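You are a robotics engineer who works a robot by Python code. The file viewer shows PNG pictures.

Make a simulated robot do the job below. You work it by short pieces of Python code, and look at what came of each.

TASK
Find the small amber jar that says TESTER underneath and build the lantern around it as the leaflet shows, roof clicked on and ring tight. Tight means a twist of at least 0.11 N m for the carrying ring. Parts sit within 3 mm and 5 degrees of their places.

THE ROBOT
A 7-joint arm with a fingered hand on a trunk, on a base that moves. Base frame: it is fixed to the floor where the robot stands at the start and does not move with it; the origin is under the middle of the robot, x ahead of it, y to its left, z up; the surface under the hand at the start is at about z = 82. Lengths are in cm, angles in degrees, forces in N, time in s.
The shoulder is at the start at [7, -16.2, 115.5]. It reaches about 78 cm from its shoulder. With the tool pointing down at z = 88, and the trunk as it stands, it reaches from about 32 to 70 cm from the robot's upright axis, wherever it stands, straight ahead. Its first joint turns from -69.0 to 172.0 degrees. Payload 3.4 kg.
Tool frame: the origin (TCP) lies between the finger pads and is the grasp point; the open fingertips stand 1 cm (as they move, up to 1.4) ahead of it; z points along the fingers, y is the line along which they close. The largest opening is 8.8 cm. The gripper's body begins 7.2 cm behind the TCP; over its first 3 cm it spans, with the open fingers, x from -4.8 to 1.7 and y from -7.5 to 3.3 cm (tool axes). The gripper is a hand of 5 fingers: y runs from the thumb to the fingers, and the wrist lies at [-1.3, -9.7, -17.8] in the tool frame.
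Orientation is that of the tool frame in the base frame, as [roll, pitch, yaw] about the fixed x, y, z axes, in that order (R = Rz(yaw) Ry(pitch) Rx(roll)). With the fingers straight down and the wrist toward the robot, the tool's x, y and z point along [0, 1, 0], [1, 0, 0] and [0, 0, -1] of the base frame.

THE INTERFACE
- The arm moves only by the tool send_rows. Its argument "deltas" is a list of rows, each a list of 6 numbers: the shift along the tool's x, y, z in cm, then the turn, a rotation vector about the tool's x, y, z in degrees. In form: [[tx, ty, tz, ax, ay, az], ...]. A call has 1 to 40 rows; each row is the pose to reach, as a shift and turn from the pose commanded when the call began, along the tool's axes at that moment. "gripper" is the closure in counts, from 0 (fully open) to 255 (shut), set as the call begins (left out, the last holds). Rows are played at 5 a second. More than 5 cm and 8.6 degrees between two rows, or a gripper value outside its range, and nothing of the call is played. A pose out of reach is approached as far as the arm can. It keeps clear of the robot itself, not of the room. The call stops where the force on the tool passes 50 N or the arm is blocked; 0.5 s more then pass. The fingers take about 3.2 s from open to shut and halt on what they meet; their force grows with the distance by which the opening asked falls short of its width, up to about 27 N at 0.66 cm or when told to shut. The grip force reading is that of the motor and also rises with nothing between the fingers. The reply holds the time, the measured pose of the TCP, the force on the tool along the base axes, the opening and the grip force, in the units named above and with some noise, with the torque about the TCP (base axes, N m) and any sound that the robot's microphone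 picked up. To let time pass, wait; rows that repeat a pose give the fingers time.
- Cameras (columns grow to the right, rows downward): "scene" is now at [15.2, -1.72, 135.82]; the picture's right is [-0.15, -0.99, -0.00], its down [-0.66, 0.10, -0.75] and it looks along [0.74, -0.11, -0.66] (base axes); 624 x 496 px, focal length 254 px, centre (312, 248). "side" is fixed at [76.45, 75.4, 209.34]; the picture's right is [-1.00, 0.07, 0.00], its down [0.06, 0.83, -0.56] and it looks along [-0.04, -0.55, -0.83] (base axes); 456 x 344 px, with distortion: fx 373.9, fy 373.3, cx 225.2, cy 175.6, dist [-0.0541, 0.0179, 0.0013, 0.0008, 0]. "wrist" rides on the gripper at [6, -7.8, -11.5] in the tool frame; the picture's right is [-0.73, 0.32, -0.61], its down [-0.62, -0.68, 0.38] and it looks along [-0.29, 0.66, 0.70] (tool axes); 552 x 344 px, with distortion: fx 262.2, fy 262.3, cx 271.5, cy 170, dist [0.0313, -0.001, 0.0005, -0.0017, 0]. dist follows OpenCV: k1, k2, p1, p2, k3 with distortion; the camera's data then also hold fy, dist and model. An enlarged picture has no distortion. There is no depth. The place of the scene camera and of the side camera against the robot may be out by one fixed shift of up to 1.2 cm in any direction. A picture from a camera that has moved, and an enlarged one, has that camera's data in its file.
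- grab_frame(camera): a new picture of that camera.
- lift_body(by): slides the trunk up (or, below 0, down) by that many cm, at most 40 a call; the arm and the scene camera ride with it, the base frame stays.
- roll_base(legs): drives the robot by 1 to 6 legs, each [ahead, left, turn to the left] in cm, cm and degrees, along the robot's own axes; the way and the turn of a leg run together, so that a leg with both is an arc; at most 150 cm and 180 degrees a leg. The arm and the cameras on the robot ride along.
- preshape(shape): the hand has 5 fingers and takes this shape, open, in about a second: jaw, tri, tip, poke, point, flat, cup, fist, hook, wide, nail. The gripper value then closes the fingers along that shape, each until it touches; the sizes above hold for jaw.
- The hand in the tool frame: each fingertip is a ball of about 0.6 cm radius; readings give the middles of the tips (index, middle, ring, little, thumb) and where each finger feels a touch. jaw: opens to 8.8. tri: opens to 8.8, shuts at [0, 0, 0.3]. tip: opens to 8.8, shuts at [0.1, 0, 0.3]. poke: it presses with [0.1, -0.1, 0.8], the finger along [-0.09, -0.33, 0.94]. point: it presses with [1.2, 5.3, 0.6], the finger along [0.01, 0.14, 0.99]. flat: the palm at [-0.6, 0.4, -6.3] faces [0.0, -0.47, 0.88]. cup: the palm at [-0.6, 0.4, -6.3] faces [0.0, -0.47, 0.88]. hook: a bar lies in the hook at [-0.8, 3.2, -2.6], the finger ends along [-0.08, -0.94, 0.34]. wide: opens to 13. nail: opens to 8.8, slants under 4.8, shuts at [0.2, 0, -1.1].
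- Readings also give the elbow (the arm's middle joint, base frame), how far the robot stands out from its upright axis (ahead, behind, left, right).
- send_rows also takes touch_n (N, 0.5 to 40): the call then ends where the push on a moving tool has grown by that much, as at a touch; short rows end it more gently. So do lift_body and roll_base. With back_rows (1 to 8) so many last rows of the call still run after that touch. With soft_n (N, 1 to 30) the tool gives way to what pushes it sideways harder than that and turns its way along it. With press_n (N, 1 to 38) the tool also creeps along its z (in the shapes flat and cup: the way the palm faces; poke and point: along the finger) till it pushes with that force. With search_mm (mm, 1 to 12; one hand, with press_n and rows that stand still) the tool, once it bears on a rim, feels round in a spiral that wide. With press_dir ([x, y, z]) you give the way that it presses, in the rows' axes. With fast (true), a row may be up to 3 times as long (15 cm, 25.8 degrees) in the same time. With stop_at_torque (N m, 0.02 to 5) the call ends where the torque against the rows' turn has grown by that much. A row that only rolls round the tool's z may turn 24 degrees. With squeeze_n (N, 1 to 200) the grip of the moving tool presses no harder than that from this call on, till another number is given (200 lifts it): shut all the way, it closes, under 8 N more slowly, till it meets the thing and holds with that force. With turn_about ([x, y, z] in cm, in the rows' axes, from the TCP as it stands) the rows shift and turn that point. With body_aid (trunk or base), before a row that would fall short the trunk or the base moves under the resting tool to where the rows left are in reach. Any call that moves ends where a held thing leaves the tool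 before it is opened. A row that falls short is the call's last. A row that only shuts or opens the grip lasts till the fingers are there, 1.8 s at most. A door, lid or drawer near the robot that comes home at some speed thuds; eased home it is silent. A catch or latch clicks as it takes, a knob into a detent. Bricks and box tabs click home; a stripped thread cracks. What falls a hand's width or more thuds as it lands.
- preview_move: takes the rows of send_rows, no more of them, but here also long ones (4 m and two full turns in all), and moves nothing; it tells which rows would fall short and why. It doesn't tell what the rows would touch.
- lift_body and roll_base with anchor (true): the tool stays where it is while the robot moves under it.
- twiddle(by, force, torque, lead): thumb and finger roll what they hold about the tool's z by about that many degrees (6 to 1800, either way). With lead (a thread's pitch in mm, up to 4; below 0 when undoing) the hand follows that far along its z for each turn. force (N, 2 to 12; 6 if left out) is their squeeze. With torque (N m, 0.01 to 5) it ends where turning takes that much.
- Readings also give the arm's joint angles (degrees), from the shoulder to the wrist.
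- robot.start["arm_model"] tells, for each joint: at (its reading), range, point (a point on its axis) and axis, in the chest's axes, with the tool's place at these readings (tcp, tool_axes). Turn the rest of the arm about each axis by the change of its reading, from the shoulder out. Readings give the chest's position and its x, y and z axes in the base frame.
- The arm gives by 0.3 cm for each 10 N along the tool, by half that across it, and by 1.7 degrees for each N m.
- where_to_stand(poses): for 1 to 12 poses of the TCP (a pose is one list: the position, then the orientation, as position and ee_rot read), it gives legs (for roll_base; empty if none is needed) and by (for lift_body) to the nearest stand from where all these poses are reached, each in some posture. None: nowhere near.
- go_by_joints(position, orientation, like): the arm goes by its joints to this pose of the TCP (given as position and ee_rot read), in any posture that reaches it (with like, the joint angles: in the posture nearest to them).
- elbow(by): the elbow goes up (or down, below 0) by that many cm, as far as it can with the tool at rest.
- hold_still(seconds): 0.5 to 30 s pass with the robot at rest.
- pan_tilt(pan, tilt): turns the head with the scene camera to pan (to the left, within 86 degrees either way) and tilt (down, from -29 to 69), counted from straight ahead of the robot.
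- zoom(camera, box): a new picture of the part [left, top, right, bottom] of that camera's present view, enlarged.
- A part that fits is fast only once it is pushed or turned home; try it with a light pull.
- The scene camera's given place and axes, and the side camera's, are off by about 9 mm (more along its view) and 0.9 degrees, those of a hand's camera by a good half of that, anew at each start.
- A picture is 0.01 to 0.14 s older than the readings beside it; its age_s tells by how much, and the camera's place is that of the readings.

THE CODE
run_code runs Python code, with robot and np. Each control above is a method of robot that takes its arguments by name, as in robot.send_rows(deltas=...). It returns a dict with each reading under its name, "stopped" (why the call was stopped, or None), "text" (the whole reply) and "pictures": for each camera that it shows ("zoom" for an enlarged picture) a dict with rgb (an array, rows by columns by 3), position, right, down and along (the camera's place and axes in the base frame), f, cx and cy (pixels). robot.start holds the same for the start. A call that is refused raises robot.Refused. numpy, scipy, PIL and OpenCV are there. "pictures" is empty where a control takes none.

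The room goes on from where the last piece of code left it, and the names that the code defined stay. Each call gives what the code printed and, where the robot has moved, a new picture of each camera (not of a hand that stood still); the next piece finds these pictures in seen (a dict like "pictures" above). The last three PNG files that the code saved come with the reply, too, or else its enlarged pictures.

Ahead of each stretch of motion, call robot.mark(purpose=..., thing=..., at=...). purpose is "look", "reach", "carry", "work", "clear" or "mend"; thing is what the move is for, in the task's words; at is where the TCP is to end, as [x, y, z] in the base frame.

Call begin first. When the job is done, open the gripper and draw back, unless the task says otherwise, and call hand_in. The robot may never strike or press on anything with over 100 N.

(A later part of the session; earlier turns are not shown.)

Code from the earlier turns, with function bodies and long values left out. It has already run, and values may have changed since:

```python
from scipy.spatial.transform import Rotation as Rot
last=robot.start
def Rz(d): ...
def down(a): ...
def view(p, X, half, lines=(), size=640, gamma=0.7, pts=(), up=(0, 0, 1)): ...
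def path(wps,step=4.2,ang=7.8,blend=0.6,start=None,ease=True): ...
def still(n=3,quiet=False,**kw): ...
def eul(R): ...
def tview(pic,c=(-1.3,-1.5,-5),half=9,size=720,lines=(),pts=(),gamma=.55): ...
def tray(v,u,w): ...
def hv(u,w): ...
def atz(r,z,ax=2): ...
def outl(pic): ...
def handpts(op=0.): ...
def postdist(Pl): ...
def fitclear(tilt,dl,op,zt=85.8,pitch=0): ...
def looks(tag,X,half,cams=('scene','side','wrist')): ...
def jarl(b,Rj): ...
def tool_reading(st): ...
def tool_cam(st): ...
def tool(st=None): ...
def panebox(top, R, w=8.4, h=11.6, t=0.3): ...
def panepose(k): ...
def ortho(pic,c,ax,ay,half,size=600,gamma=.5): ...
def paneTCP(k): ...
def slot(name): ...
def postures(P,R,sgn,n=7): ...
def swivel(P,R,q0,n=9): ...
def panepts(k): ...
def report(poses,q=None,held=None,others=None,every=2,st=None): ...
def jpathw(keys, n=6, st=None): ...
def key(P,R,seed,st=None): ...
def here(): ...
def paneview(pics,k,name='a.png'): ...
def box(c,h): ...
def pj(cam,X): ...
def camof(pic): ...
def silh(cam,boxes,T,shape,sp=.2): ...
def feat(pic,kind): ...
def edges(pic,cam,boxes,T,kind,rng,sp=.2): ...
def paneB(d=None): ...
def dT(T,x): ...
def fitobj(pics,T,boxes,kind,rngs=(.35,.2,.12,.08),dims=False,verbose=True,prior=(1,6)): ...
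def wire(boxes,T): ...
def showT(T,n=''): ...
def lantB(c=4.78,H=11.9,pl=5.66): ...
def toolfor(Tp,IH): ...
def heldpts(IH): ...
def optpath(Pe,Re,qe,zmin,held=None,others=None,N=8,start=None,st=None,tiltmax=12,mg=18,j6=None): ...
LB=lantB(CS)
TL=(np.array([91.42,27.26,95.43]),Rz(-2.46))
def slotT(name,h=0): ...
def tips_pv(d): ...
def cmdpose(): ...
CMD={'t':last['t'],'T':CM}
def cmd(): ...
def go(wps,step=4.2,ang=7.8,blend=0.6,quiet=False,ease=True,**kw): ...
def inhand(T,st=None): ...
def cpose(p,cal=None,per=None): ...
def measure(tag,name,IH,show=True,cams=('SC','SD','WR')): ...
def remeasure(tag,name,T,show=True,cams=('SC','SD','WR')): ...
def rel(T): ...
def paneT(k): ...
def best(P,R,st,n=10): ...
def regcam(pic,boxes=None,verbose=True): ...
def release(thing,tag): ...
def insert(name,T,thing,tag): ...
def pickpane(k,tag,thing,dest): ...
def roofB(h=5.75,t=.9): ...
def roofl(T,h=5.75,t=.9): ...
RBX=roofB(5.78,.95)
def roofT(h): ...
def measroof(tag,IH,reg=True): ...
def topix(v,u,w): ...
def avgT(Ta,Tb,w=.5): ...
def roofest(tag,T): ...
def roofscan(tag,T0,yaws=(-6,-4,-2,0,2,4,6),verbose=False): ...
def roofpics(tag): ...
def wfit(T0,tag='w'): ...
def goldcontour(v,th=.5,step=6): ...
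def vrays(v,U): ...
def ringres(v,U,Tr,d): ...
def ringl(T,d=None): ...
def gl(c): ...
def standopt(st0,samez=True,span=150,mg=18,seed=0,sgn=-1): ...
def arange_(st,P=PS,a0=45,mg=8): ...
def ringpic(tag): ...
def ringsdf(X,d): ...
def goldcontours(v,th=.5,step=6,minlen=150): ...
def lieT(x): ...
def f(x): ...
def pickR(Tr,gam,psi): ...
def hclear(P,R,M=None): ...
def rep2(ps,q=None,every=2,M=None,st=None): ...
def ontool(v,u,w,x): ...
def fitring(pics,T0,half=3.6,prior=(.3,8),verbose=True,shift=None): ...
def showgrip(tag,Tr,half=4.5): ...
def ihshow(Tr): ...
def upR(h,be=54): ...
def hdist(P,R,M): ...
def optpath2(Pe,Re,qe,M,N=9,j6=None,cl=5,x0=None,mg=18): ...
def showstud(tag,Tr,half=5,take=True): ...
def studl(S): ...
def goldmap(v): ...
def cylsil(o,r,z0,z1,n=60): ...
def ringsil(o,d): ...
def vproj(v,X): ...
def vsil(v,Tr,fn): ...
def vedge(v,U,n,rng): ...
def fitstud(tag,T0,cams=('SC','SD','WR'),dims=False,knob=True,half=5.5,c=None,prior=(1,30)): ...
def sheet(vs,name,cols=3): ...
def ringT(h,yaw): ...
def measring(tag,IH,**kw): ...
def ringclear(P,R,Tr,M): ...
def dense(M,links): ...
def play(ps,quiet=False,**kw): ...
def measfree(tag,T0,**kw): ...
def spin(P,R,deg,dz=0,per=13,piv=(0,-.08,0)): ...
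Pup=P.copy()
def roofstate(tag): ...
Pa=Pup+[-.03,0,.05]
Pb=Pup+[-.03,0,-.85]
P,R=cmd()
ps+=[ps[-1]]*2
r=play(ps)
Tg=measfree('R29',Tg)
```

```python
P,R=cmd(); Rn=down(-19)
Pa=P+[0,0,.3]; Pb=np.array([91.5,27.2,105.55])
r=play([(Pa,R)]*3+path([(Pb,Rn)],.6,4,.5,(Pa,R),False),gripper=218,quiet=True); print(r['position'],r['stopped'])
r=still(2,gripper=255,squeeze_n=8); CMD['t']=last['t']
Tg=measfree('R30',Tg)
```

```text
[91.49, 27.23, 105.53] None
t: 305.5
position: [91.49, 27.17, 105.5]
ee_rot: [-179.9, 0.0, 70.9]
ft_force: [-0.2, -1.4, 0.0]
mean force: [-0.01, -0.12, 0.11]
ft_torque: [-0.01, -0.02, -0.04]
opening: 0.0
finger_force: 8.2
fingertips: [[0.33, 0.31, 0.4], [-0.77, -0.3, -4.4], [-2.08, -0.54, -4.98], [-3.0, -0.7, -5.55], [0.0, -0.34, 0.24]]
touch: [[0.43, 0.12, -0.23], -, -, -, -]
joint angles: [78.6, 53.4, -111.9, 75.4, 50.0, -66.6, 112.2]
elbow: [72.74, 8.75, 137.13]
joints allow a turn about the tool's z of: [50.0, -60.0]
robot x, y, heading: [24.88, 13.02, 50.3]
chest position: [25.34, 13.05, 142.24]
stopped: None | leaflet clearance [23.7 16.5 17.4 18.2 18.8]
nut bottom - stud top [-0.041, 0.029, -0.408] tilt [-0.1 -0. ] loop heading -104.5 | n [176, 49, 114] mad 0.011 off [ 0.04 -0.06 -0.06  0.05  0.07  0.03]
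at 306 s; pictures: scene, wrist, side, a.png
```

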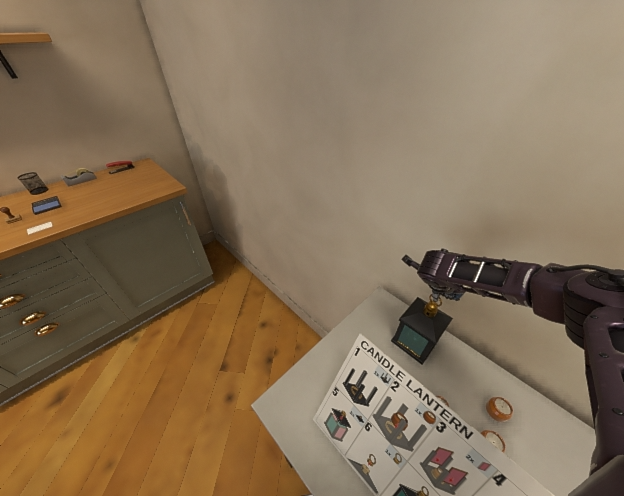

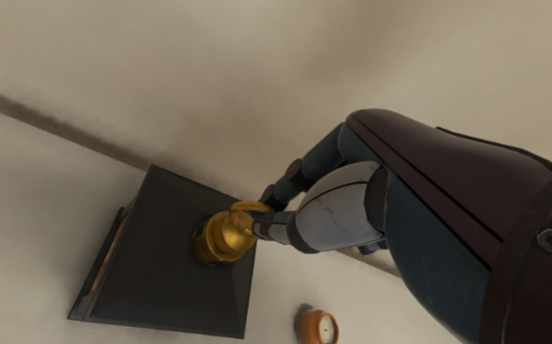

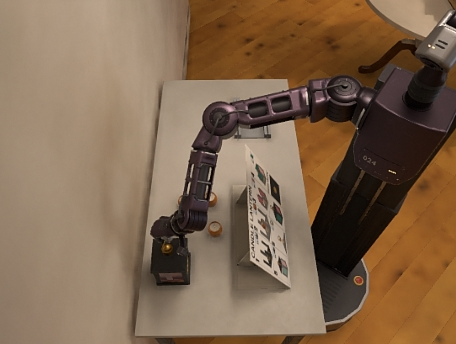

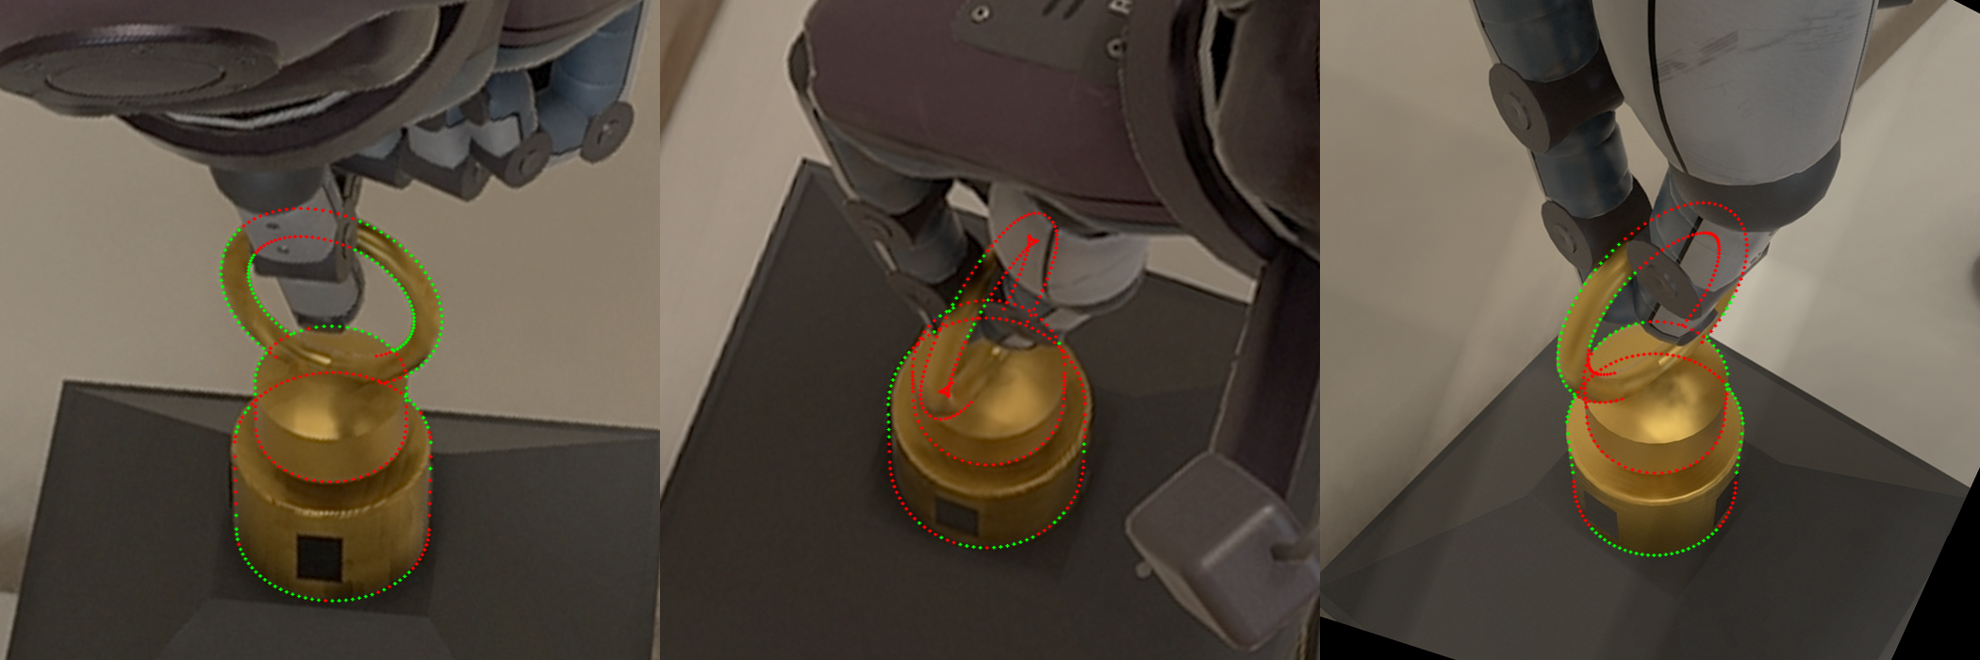

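```python
P,R=cmd(); Pcage=P.copy()
ps=path([(P+[0,0,.7],R)],.14,5,.5,(P,R),False)
r=play(ps,touch_n=5)
def roofstate(tag,h=-.7):
    looks(tag,TL[0]-[0,0,1],14,('scene','side'))
    for p in('SC','SD'): regcam(p+tag,verbose=False)
    Tx=fitobj(['SC'+tag,'SD'+tag],roofT(h),RBX,'dark',(.4,.3,.2,.12,.08),verbose=False); print('roof',(TL[1].T@(Tx[0]-TL[0])).round(3),np.degrees(Rot.from_matrix(TL[1].T@Tx[1]).as_rotvec()))
    sheet([view(p+tag,TL[0]+[0,0,1],11.5,roofl(Tx,5.78,.95)+[(l,(0,255,255)) for l in wire(LB[::5],TL)],850,.55) for p in('SC','SD')],'b.png',2)
    return Tx
Tx=roofstate('61',-.3)
```

```text
t: 307.1
position: [91.55, 27.19, 106.15]
ee_rot: [-179.9, -0.1, 70.9]
ft_force: [-0.3, -1.0, -2.3]
ft_torque: [-0.02, -0.02, -0.04]
opening: 0.0
finger_force: 8.0
fingertips: [[0.52, 0.24, 0.4], [-0.71, -0.18, -4.84], [-2.17, -0.41, -5.51], [-3.05, -0.39, -5.99], [0.07, -0.25, 0.28]]
touch: [[0.5, 0.13, -0.14], -, -, -, -]
joint angles: [79.3, 54.0, -111.6, 76.3, 50.1, -67.3, 111.8]
elbow: [72.45, 8.76, 137.21]
joints allow a turn about the tool's z of: [50.0, -60.0]
robot x, y, heading: [24.88, 13.02, 50.3]
chest position: [25.36, 13.06, 142.24]
stopped: None | leaflet clearance [24.  17.  17.9 18.5 18.8]
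roof [ 0.02 -0.04 -0.08] [0.19 0.28 1.6 ]
at 307 s; pictures: scene, wrist, side, b.png
```

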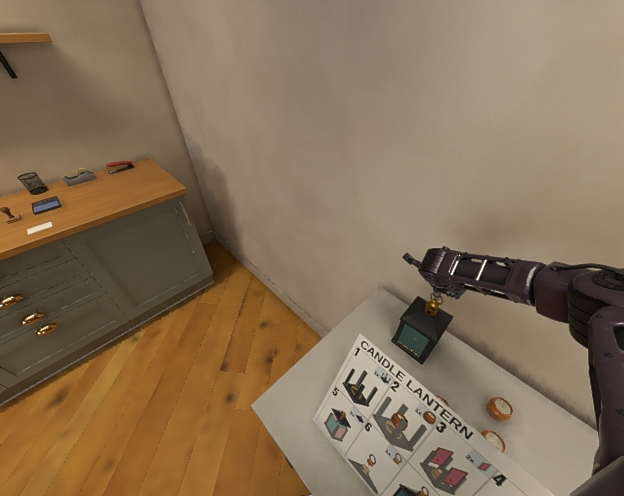

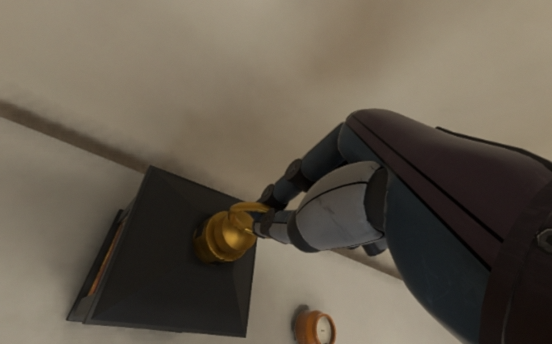

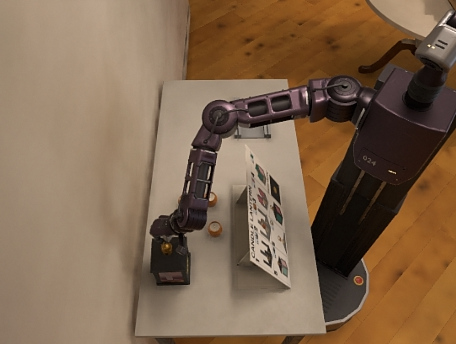

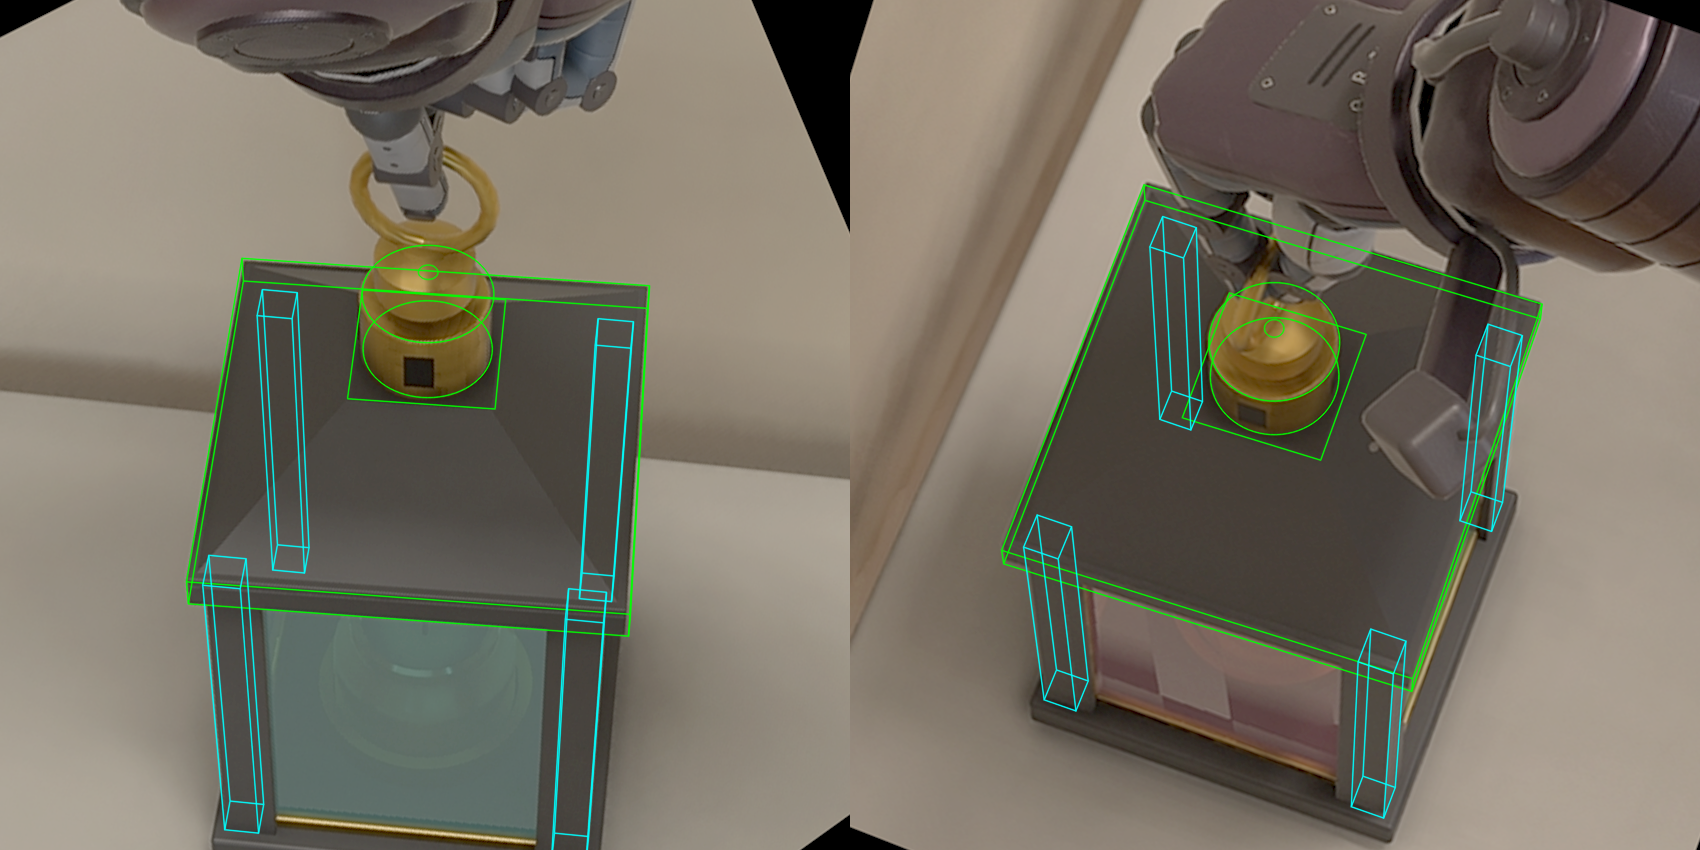

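```python
P,R=cmd(); Rn=Rz(-2.2)@R
r=go([(P+[0,0,1.4],Rn),(P+[0,0,.3],Rn)],step=.3,ang=1,blend=.05)
Tx=roofstate('62',.2)
```

```text
t: 309.3
position: [91.46, 27.25, 106.63]
ee_rot: [-179.7, 0.2, 69.1]
ft_force: [-0.1, 0.2, -2.0]
ft_torque: [-0.01, -0.04, -0.02]
opening: 0.0
finger_force: 8.0
fingertips: [[0.25, 0.13, 0.21], [-0.71, -0.18, -4.84], [-2.17, -0.41, -5.51], [-3.05, -0.39, -5.99], [-0.11, -0.38, 0.32]]
touch: [[0.18, -0.02, -0.13], -, -, -, [0.1, -0.16, -0.3]]
joint angles: [79.4, 53.7, -110.6, 75.8, 51.1, -69.2, 112.2]
elbow: [72.58, 8.61, 137.4]
joints allow a turn about the tool's z of: [50.0, -60.0]
robot x, y, heading: [24.88, 13.02, 50.3]
chest position: [25.36, 13.05, 142.24]
stopped: None | leaflet clearance [24.1 17.4 18.2 19.1 18.8]
roof [-0.09  0.17  0.76] [-4.46 -1.91  5.71]
at 310 s; pictures: scene, wrist, side, b.png
```

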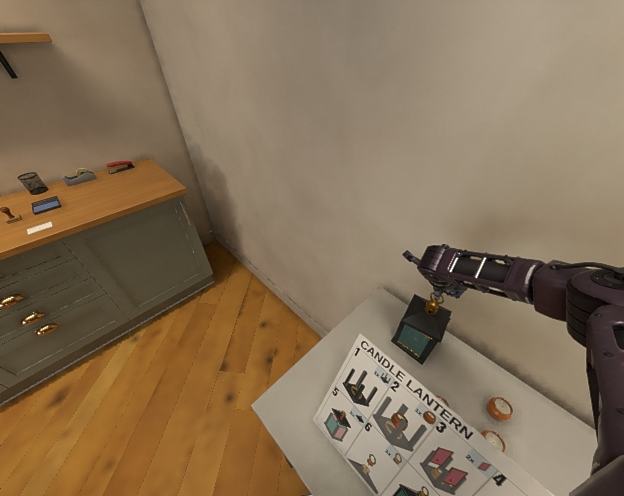

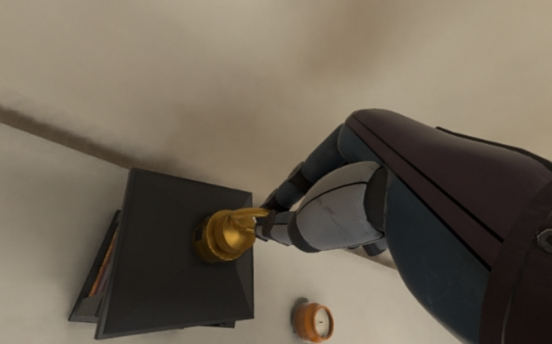

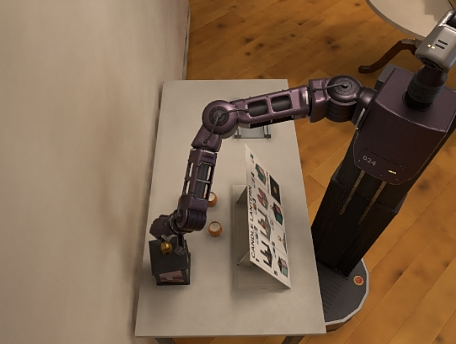

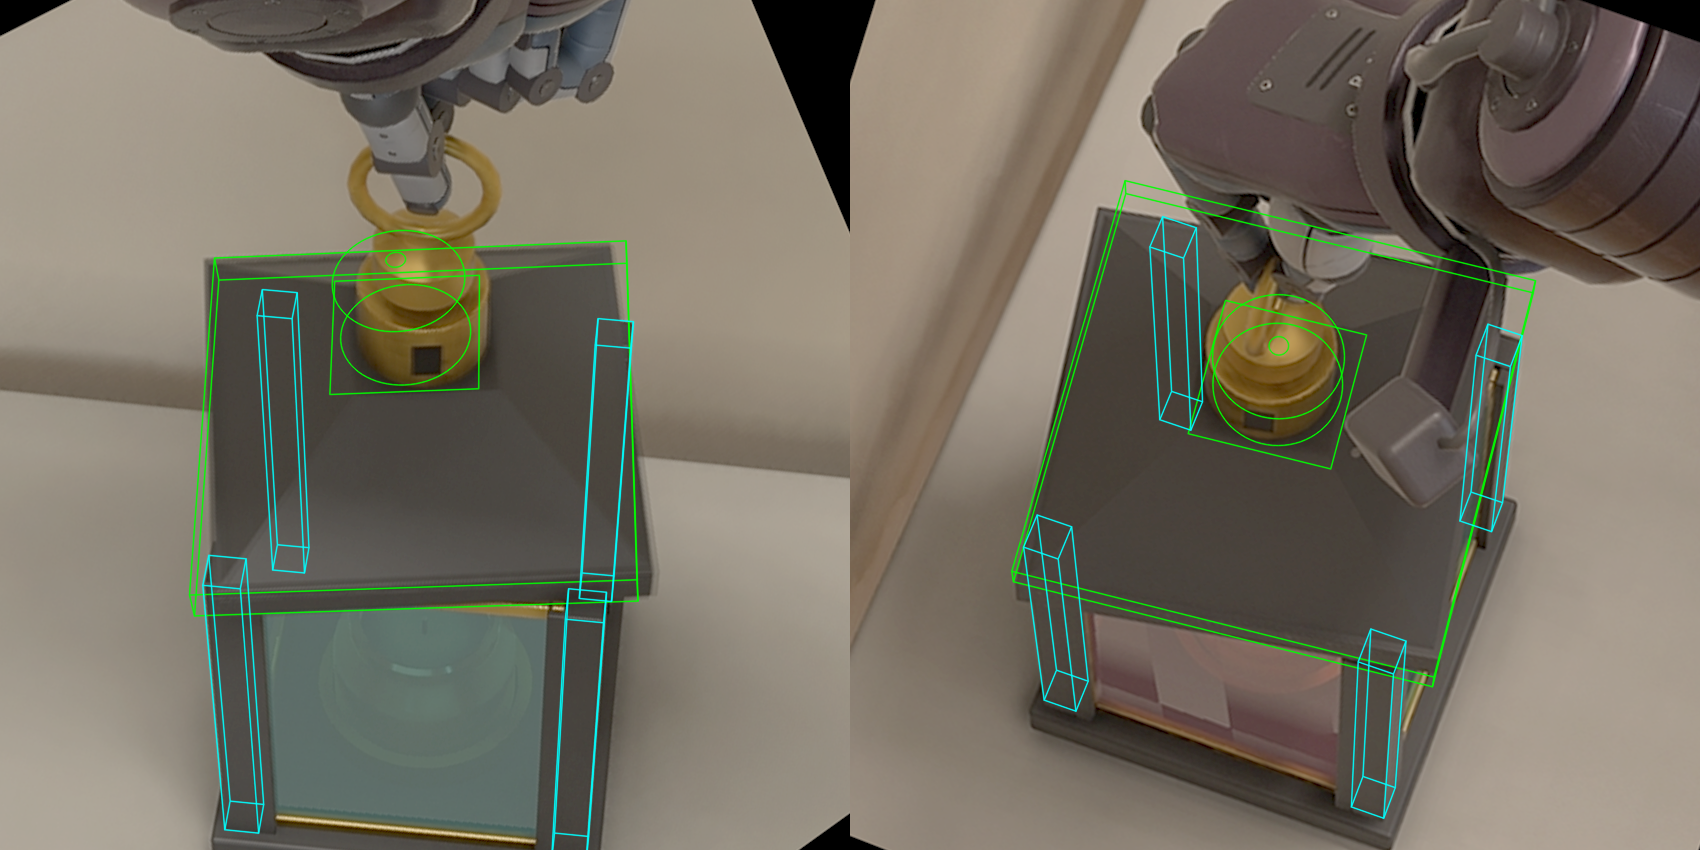

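```python
def roofstate(tag,h=-.7,yaws=(0,)):
    looks(tag,TL[0]-[0,0,1],14,('scene','side')); pics=['SC'+tag,'SD'+tag]
    for p in pics: regcam(p,verbose=False)
    out=[]
    for y in yaws:
        Tf=fitobj(pics,(roofT(h)[0],Rz(y)@TL[1]),RBX,'dark',(.4,.3,.2,.12,.08),verbose=False,prior=(.5,1.0)); sc=0
        for p in pics:
            cam=camof(p); D=np.linalg.norm(Tf[0]-cam[0]); X,N,U=edges(p,cam,RBX,Tf,'dark',max(.08*cam[2]/D,2))
            sc+=np.exp(-(((pj(cam,Tf[0]+X@Tf[1].T)[0]-U)*N).sum(1)*D/cam[2]/.04)**2).sum()
        out.append((sc,Tf))
    sc,Tx=max(out,key=lambda o:o[0]); print('roof',(TL[1].T@(Tx[0]-TL[0])).round(3),np.degrees(Rot.from_matrix(TL[1].T@Tx[1]).as_rotvec()),'score',round(sc))
    sheet([view(p,TL[0]+[0,0,1],11.5,roofl(Tx,5.78,.95)+[(l,(0,255,255)) for l in wire(LB[::5],TL)],850,.55) for p in pics],'b.png',2)
    return Tx
Tx=roofstate('63',.4,(7,10,13,16))
```

```text
roof [0.2  0.25 0.3 ] [ 1.   -1.43 10.06] score 157
at 310 s; pictures: b.png
```

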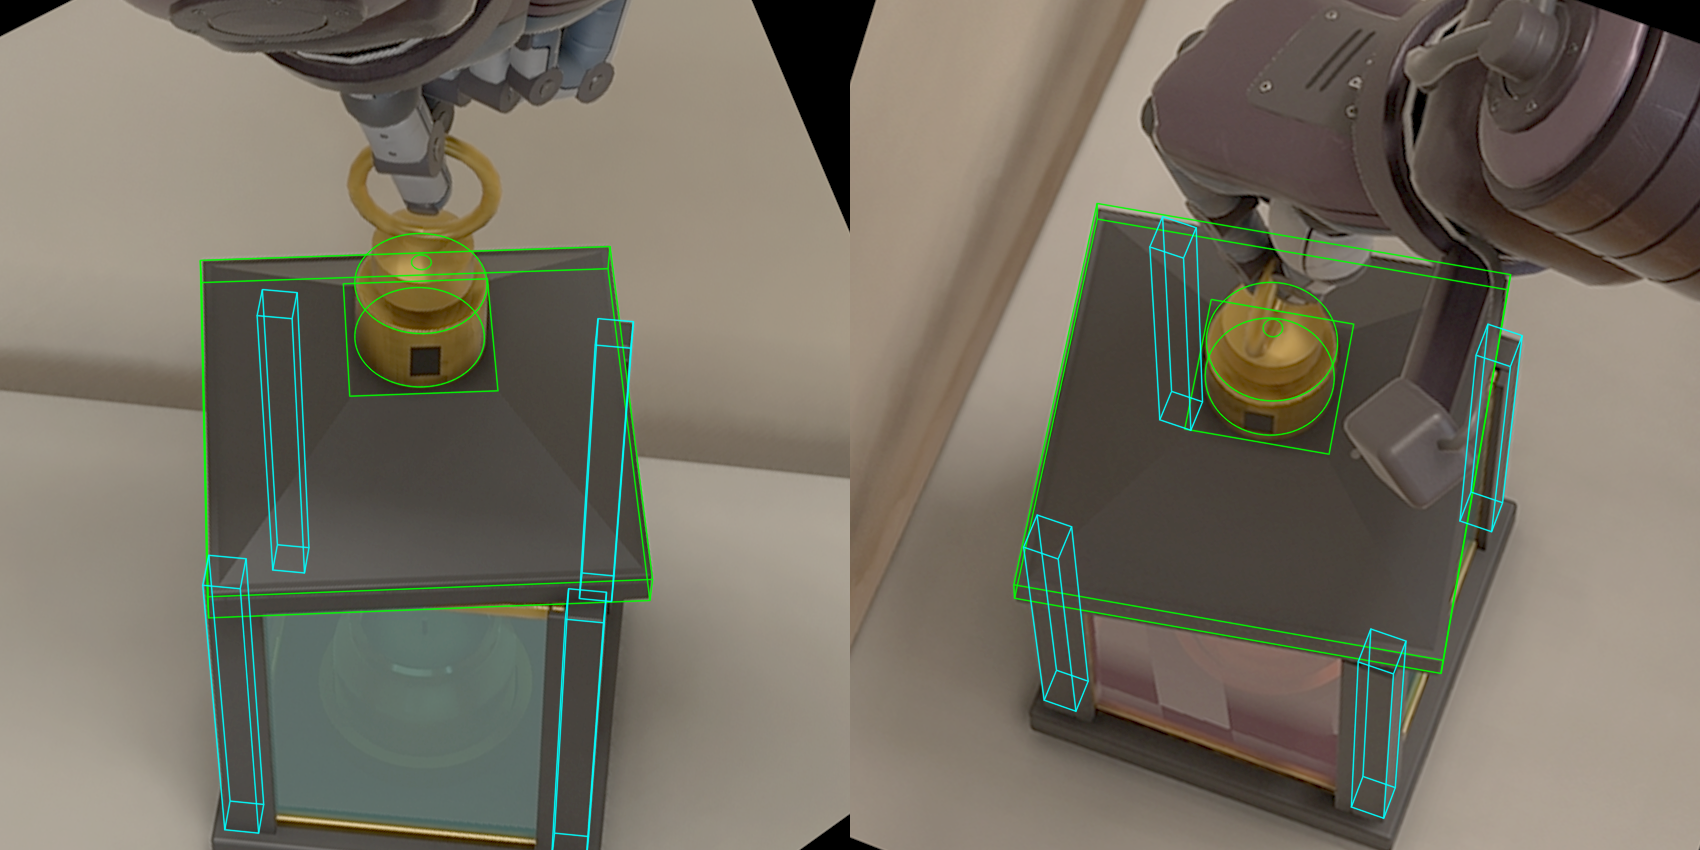

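```python
P,R=cmd(); d=TL[0]-Tx[0]; d[2]=0
r=go([(P+d*.9,Rz(-10)@R)],step=.3,ang=2)
Tx=roofstate('64',.3,(-4,0,4))
```

```text
t: 312.3
position: [91.29, 26.93, 106.5]
ee_rot: [-179.6, 0.2, 58.7]
ft_force: [-1.0, -0.2, -1.8]
ft_torque: [-0.05, 0.0, -0.02]
opening: 0.0
finger_force: 7.8
fingertips: [[0.17, 0.23, 0.32], [-0.71, -0.18, -4.84], [-2.17, -0.41, -5.51], [-3.05, -0.39, -5.99], [-0.32, -0.45, 0.4]]
touch: [[0.11, -0.05, -0.14], -, -, -, [-0.02, -0.1, -0.35]]
joint angles: [79.5, 50.7, -110.9, 72.0, 55.3, -74.1, 118.5]
elbow: [72.53, 10.54, 137.36]
joints allow a turn about the tool's z of: [40.0, -70.0]
robot x, y, heading: [24.88, 13.02, 50.3]
chest position: [25.36, 13.08, 142.27]
stopped: None | leaflet clearance [23.9 17.6 18.3 20.3 19. ]
roof [ 0.14 -0.09  0.23] [-0.01 -1.61  0.51] score 200
at 313 s; pictures: scene, wrist, side, b.png
```

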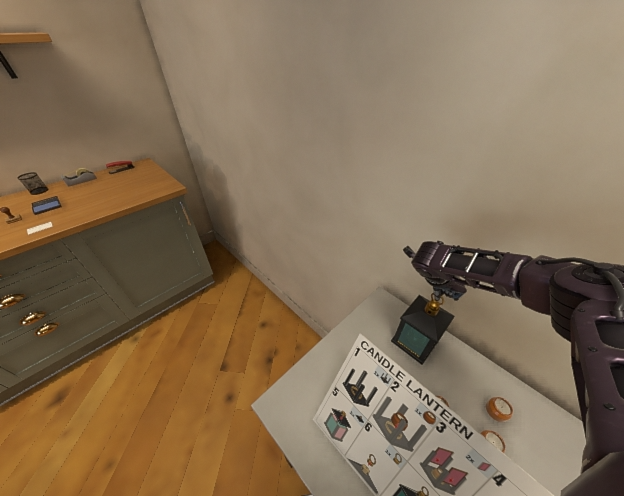

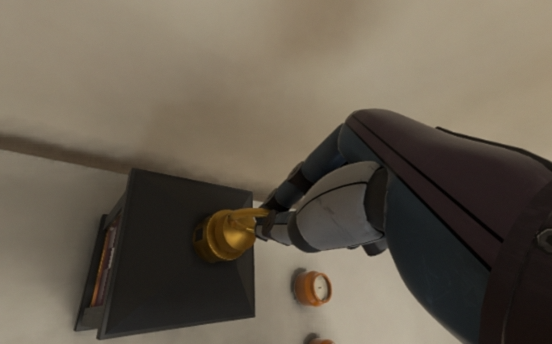

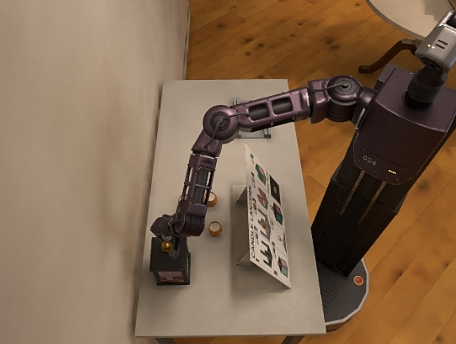

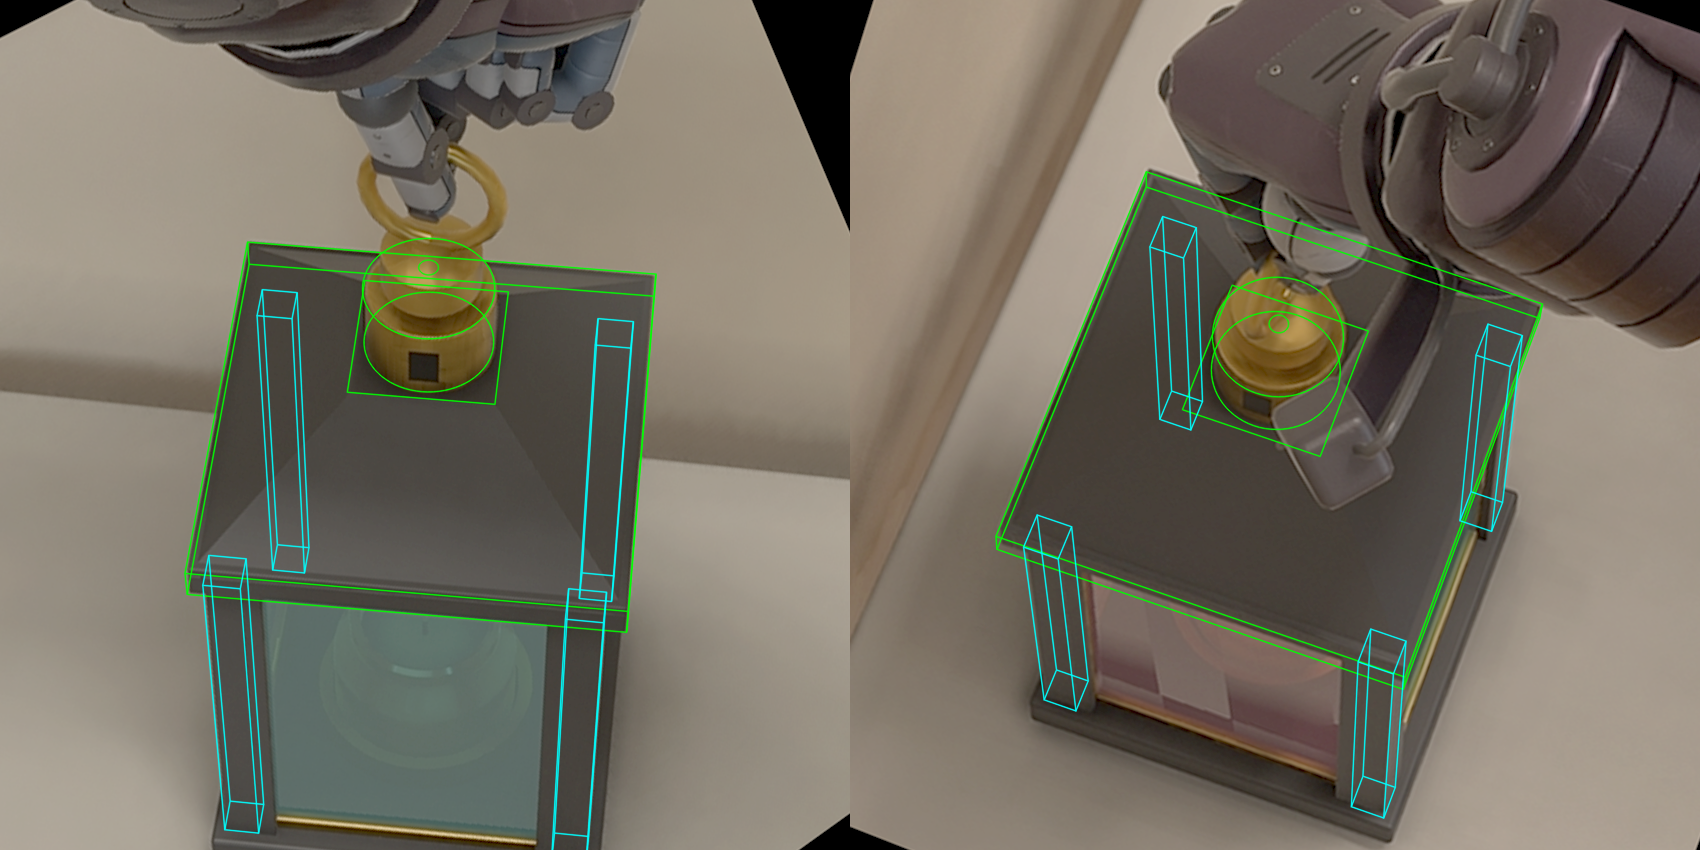

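```python
P,R=cmd(); Rn=Rz(-.4)@R
r=go([(P+[-.15,.05,0],Rn),(P+[-.15,.05,-.5],Rn),(P+[-.05,.1,-.95],Rn)],step=.15,ang=2,blend=.1,ease=False)
Tx=roofstate('65',-.5,(0,))
```

```text
t: 314.7
position: [91.19, 27.16, 105.67]
ee_rot: [-179.7, 0.1, 58.8]
ft_force: [0.7, -0.6, -1.5]
ft_torque: [-0.02, 0.0, 0.0]
opening: 0.0
finger_force: 8.1
fingertips: [[0.17, 0.23, 0.32], [-0.71, -0.18, -4.84], [-2.17, -0.41, -5.51], [-3.05, -0.39, -5.99], [-0.32, -0.45, 0.4]]
touch: [[0.12, -0.06, -0.17], -, -, -, [-0.01, -0.23, -0.33]]
joint angles: [78.3, 49.9, -110.8, 70.6, 55.1, -73.2, 118.7]
elbow: [72.6, 10.67, 136.81]
joints allow a turn about the tool's z of: [40.0, -70.0]
robot x, y, heading: [24.88, 13.02, 50.3]
chest position: [25.34, 13.07, 142.28]
stopped: None | leaflet clearance [23.4 17.  17.8 19.9 19. ]
roof [ 0.   -0.02 -0.52] [ 0.11 -1.19  0.27] score 184
at 315 s; pictures: scene, wrist, side, b.png
```

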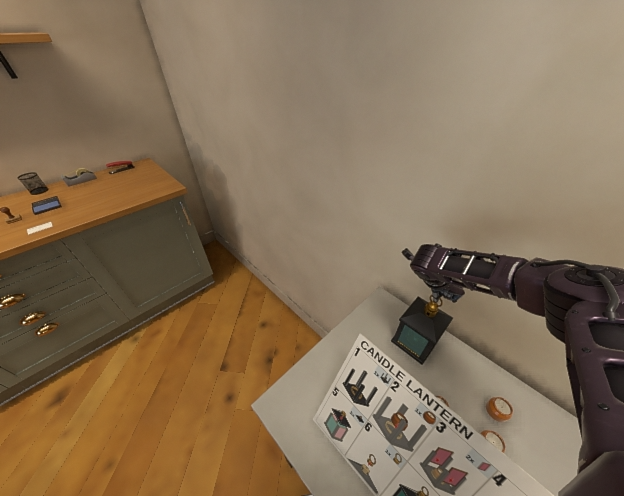

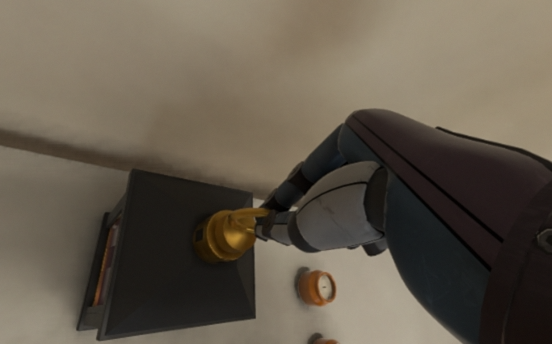

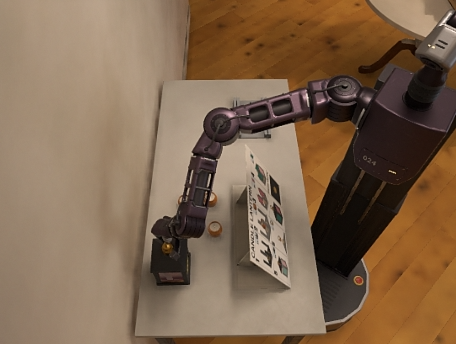

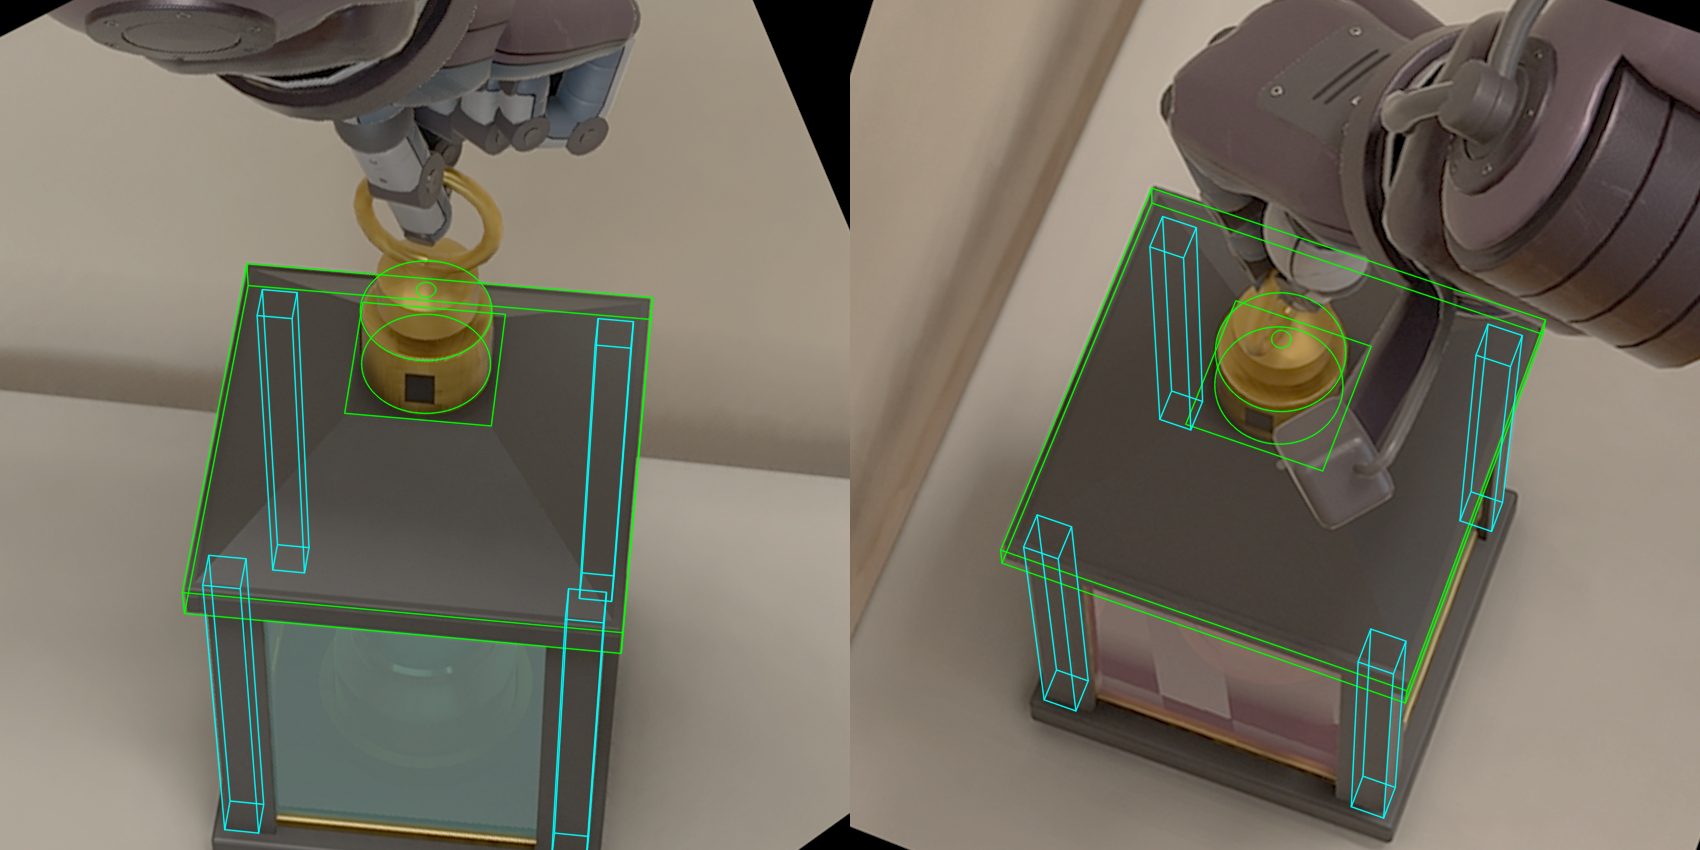

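```python
P,R=cmd()
r=go([(P+[.15,.03,-.6],R),(P+[.15,.03,-2.7],R)],step=.18,ang=2,blend=.1,ease=False,touch_n=13)
Tx=roofstate('66',-.65,(0,))
```

```text
t: 318.3
position: [91.43, 27.11, 104.17]
ee_rot: [179.8, -0.1, 58.5]
ft_force: [-2.1, -1.7, 3.4]
ft_torque: [-0.01, -0.08, 0.01]
opening: 0.0
finger_force: 7.2
fingertips: [[0.35, -0.17, 0.26], [-0.76, -0.25, -4.83], [-2.11, -0.52, -5.16], [-3.0, -0.53, -5.68], [-0.55, -0.13, 0.14]]
touch: [[0.29, -0.02, 0.54], -, -, -, [-0.03, -0.42, -2.48]]
joint angles: [75.5, 48.1, -110.2, 67.1, 54.2, -71.4, 119.1]
elbow: [71.99, 11.63, 135.7]
joints allow a turn about the tool's z of: [40.0, -70.0]
robot x, y, heading: [24.88, 13.02, 50.3]
chest position: [25.23, 12.92, 142.13]
stopped in row 16: the force on the tool changed by as much as was asked; the commanded pose now lies on the row's line, as far along as the tool got
stopped: stopped in row 16: the force on the tool changed by as much as was asked; the commanded pose now lies on the row's line, as far along as the tool got | leaflet clearance [22.1 15.6 16.6 19.1 19.3]
roof [ 0.03  0.02 -0.54] [0.27 0.13 0.4 ] score 190
at 318 s; pictures: scene, wrist, side, b.png
```

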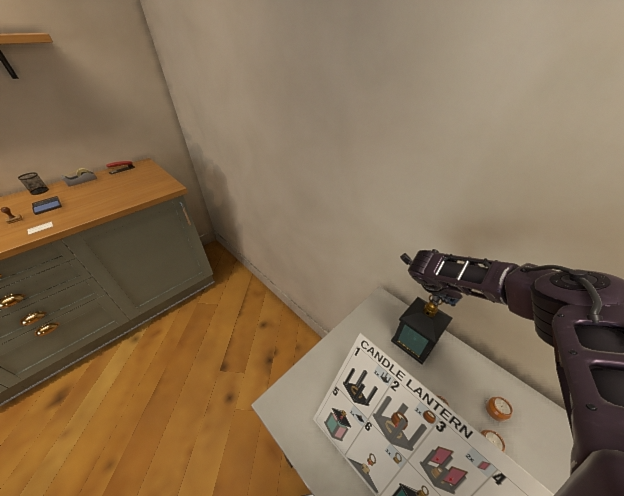

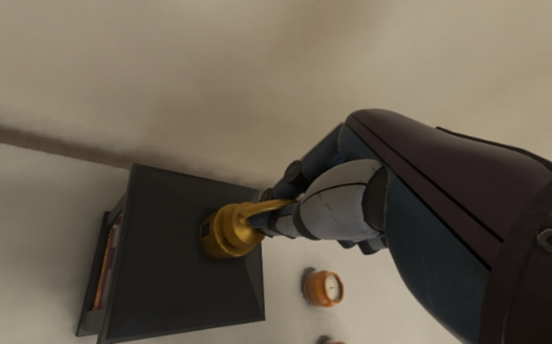

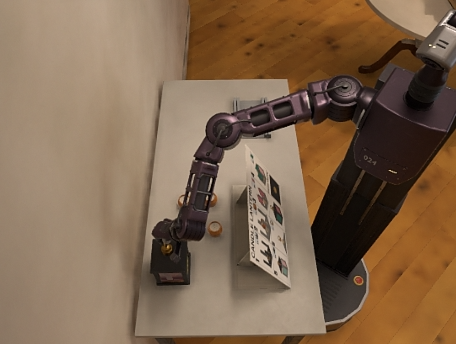

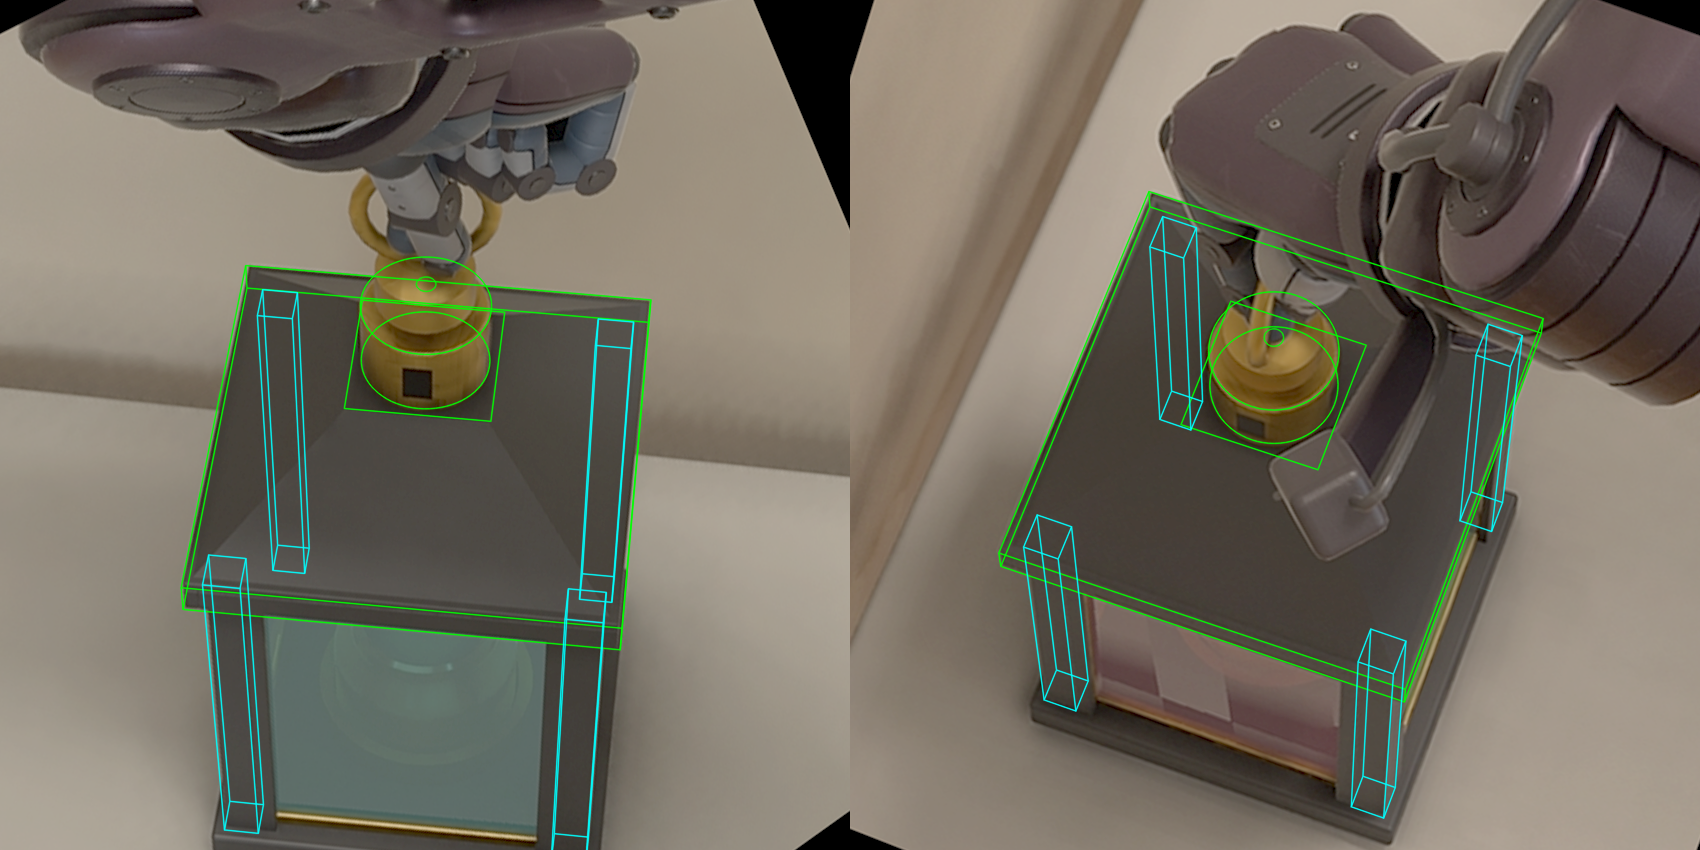

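```python
P,R=cmd(); Pc=P.copy()
ps=path([(P+[.03,-.1,-.8],R)],.2,5,.5,(P,R),False); ps+=[ps[-1]]*2
r=play(ps)
Tx=roofstate('67',-.65,(0,))
```

```text
t: 320.0
position: [91.49, 27.15, 103.95]
ee_rot: [179.4, -0.6, 58.5]
ft_force: [2.6, 2.7, 16.4]
mean force: [2.39, 1.7, 15.39]
ft_torque: [0.04, -0.28, 0.02]
opening: 0.0
finger_force: 4.9
fingertips: [[0.17, -0.31, 0.05], [-0.71, -0.1, -4.63], [-2.11, -0.52, -5.16], [-3.0, -0.53, -5.68], [-0.68, -0.18, 0.26]]
touch: [[0.19, -0.08, 0.6], -, -, -, [-0.11, -0.47, -2.41]]
joint angles: [75.1, 48.1, -109.9, 66.6, 53.5, -70.8, 119.5]
elbow: [72.05, 11.5, 135.16]
joints allow a turn about the tool's z of: [40.0, -70.0]
robot x, y, heading: [24.88, 13.02, 50.3]
chest position: [25.06, 13.07, 142.31]
stopped: None | leaflet clearance [22.1 15.6 16.6 19.2 19.5]
roof [ 0.04 -0.01 -0.6 ] [0.53 0.04 0.26] score 206
at 320 s; pictures: scene, wrist, side, b.png
```

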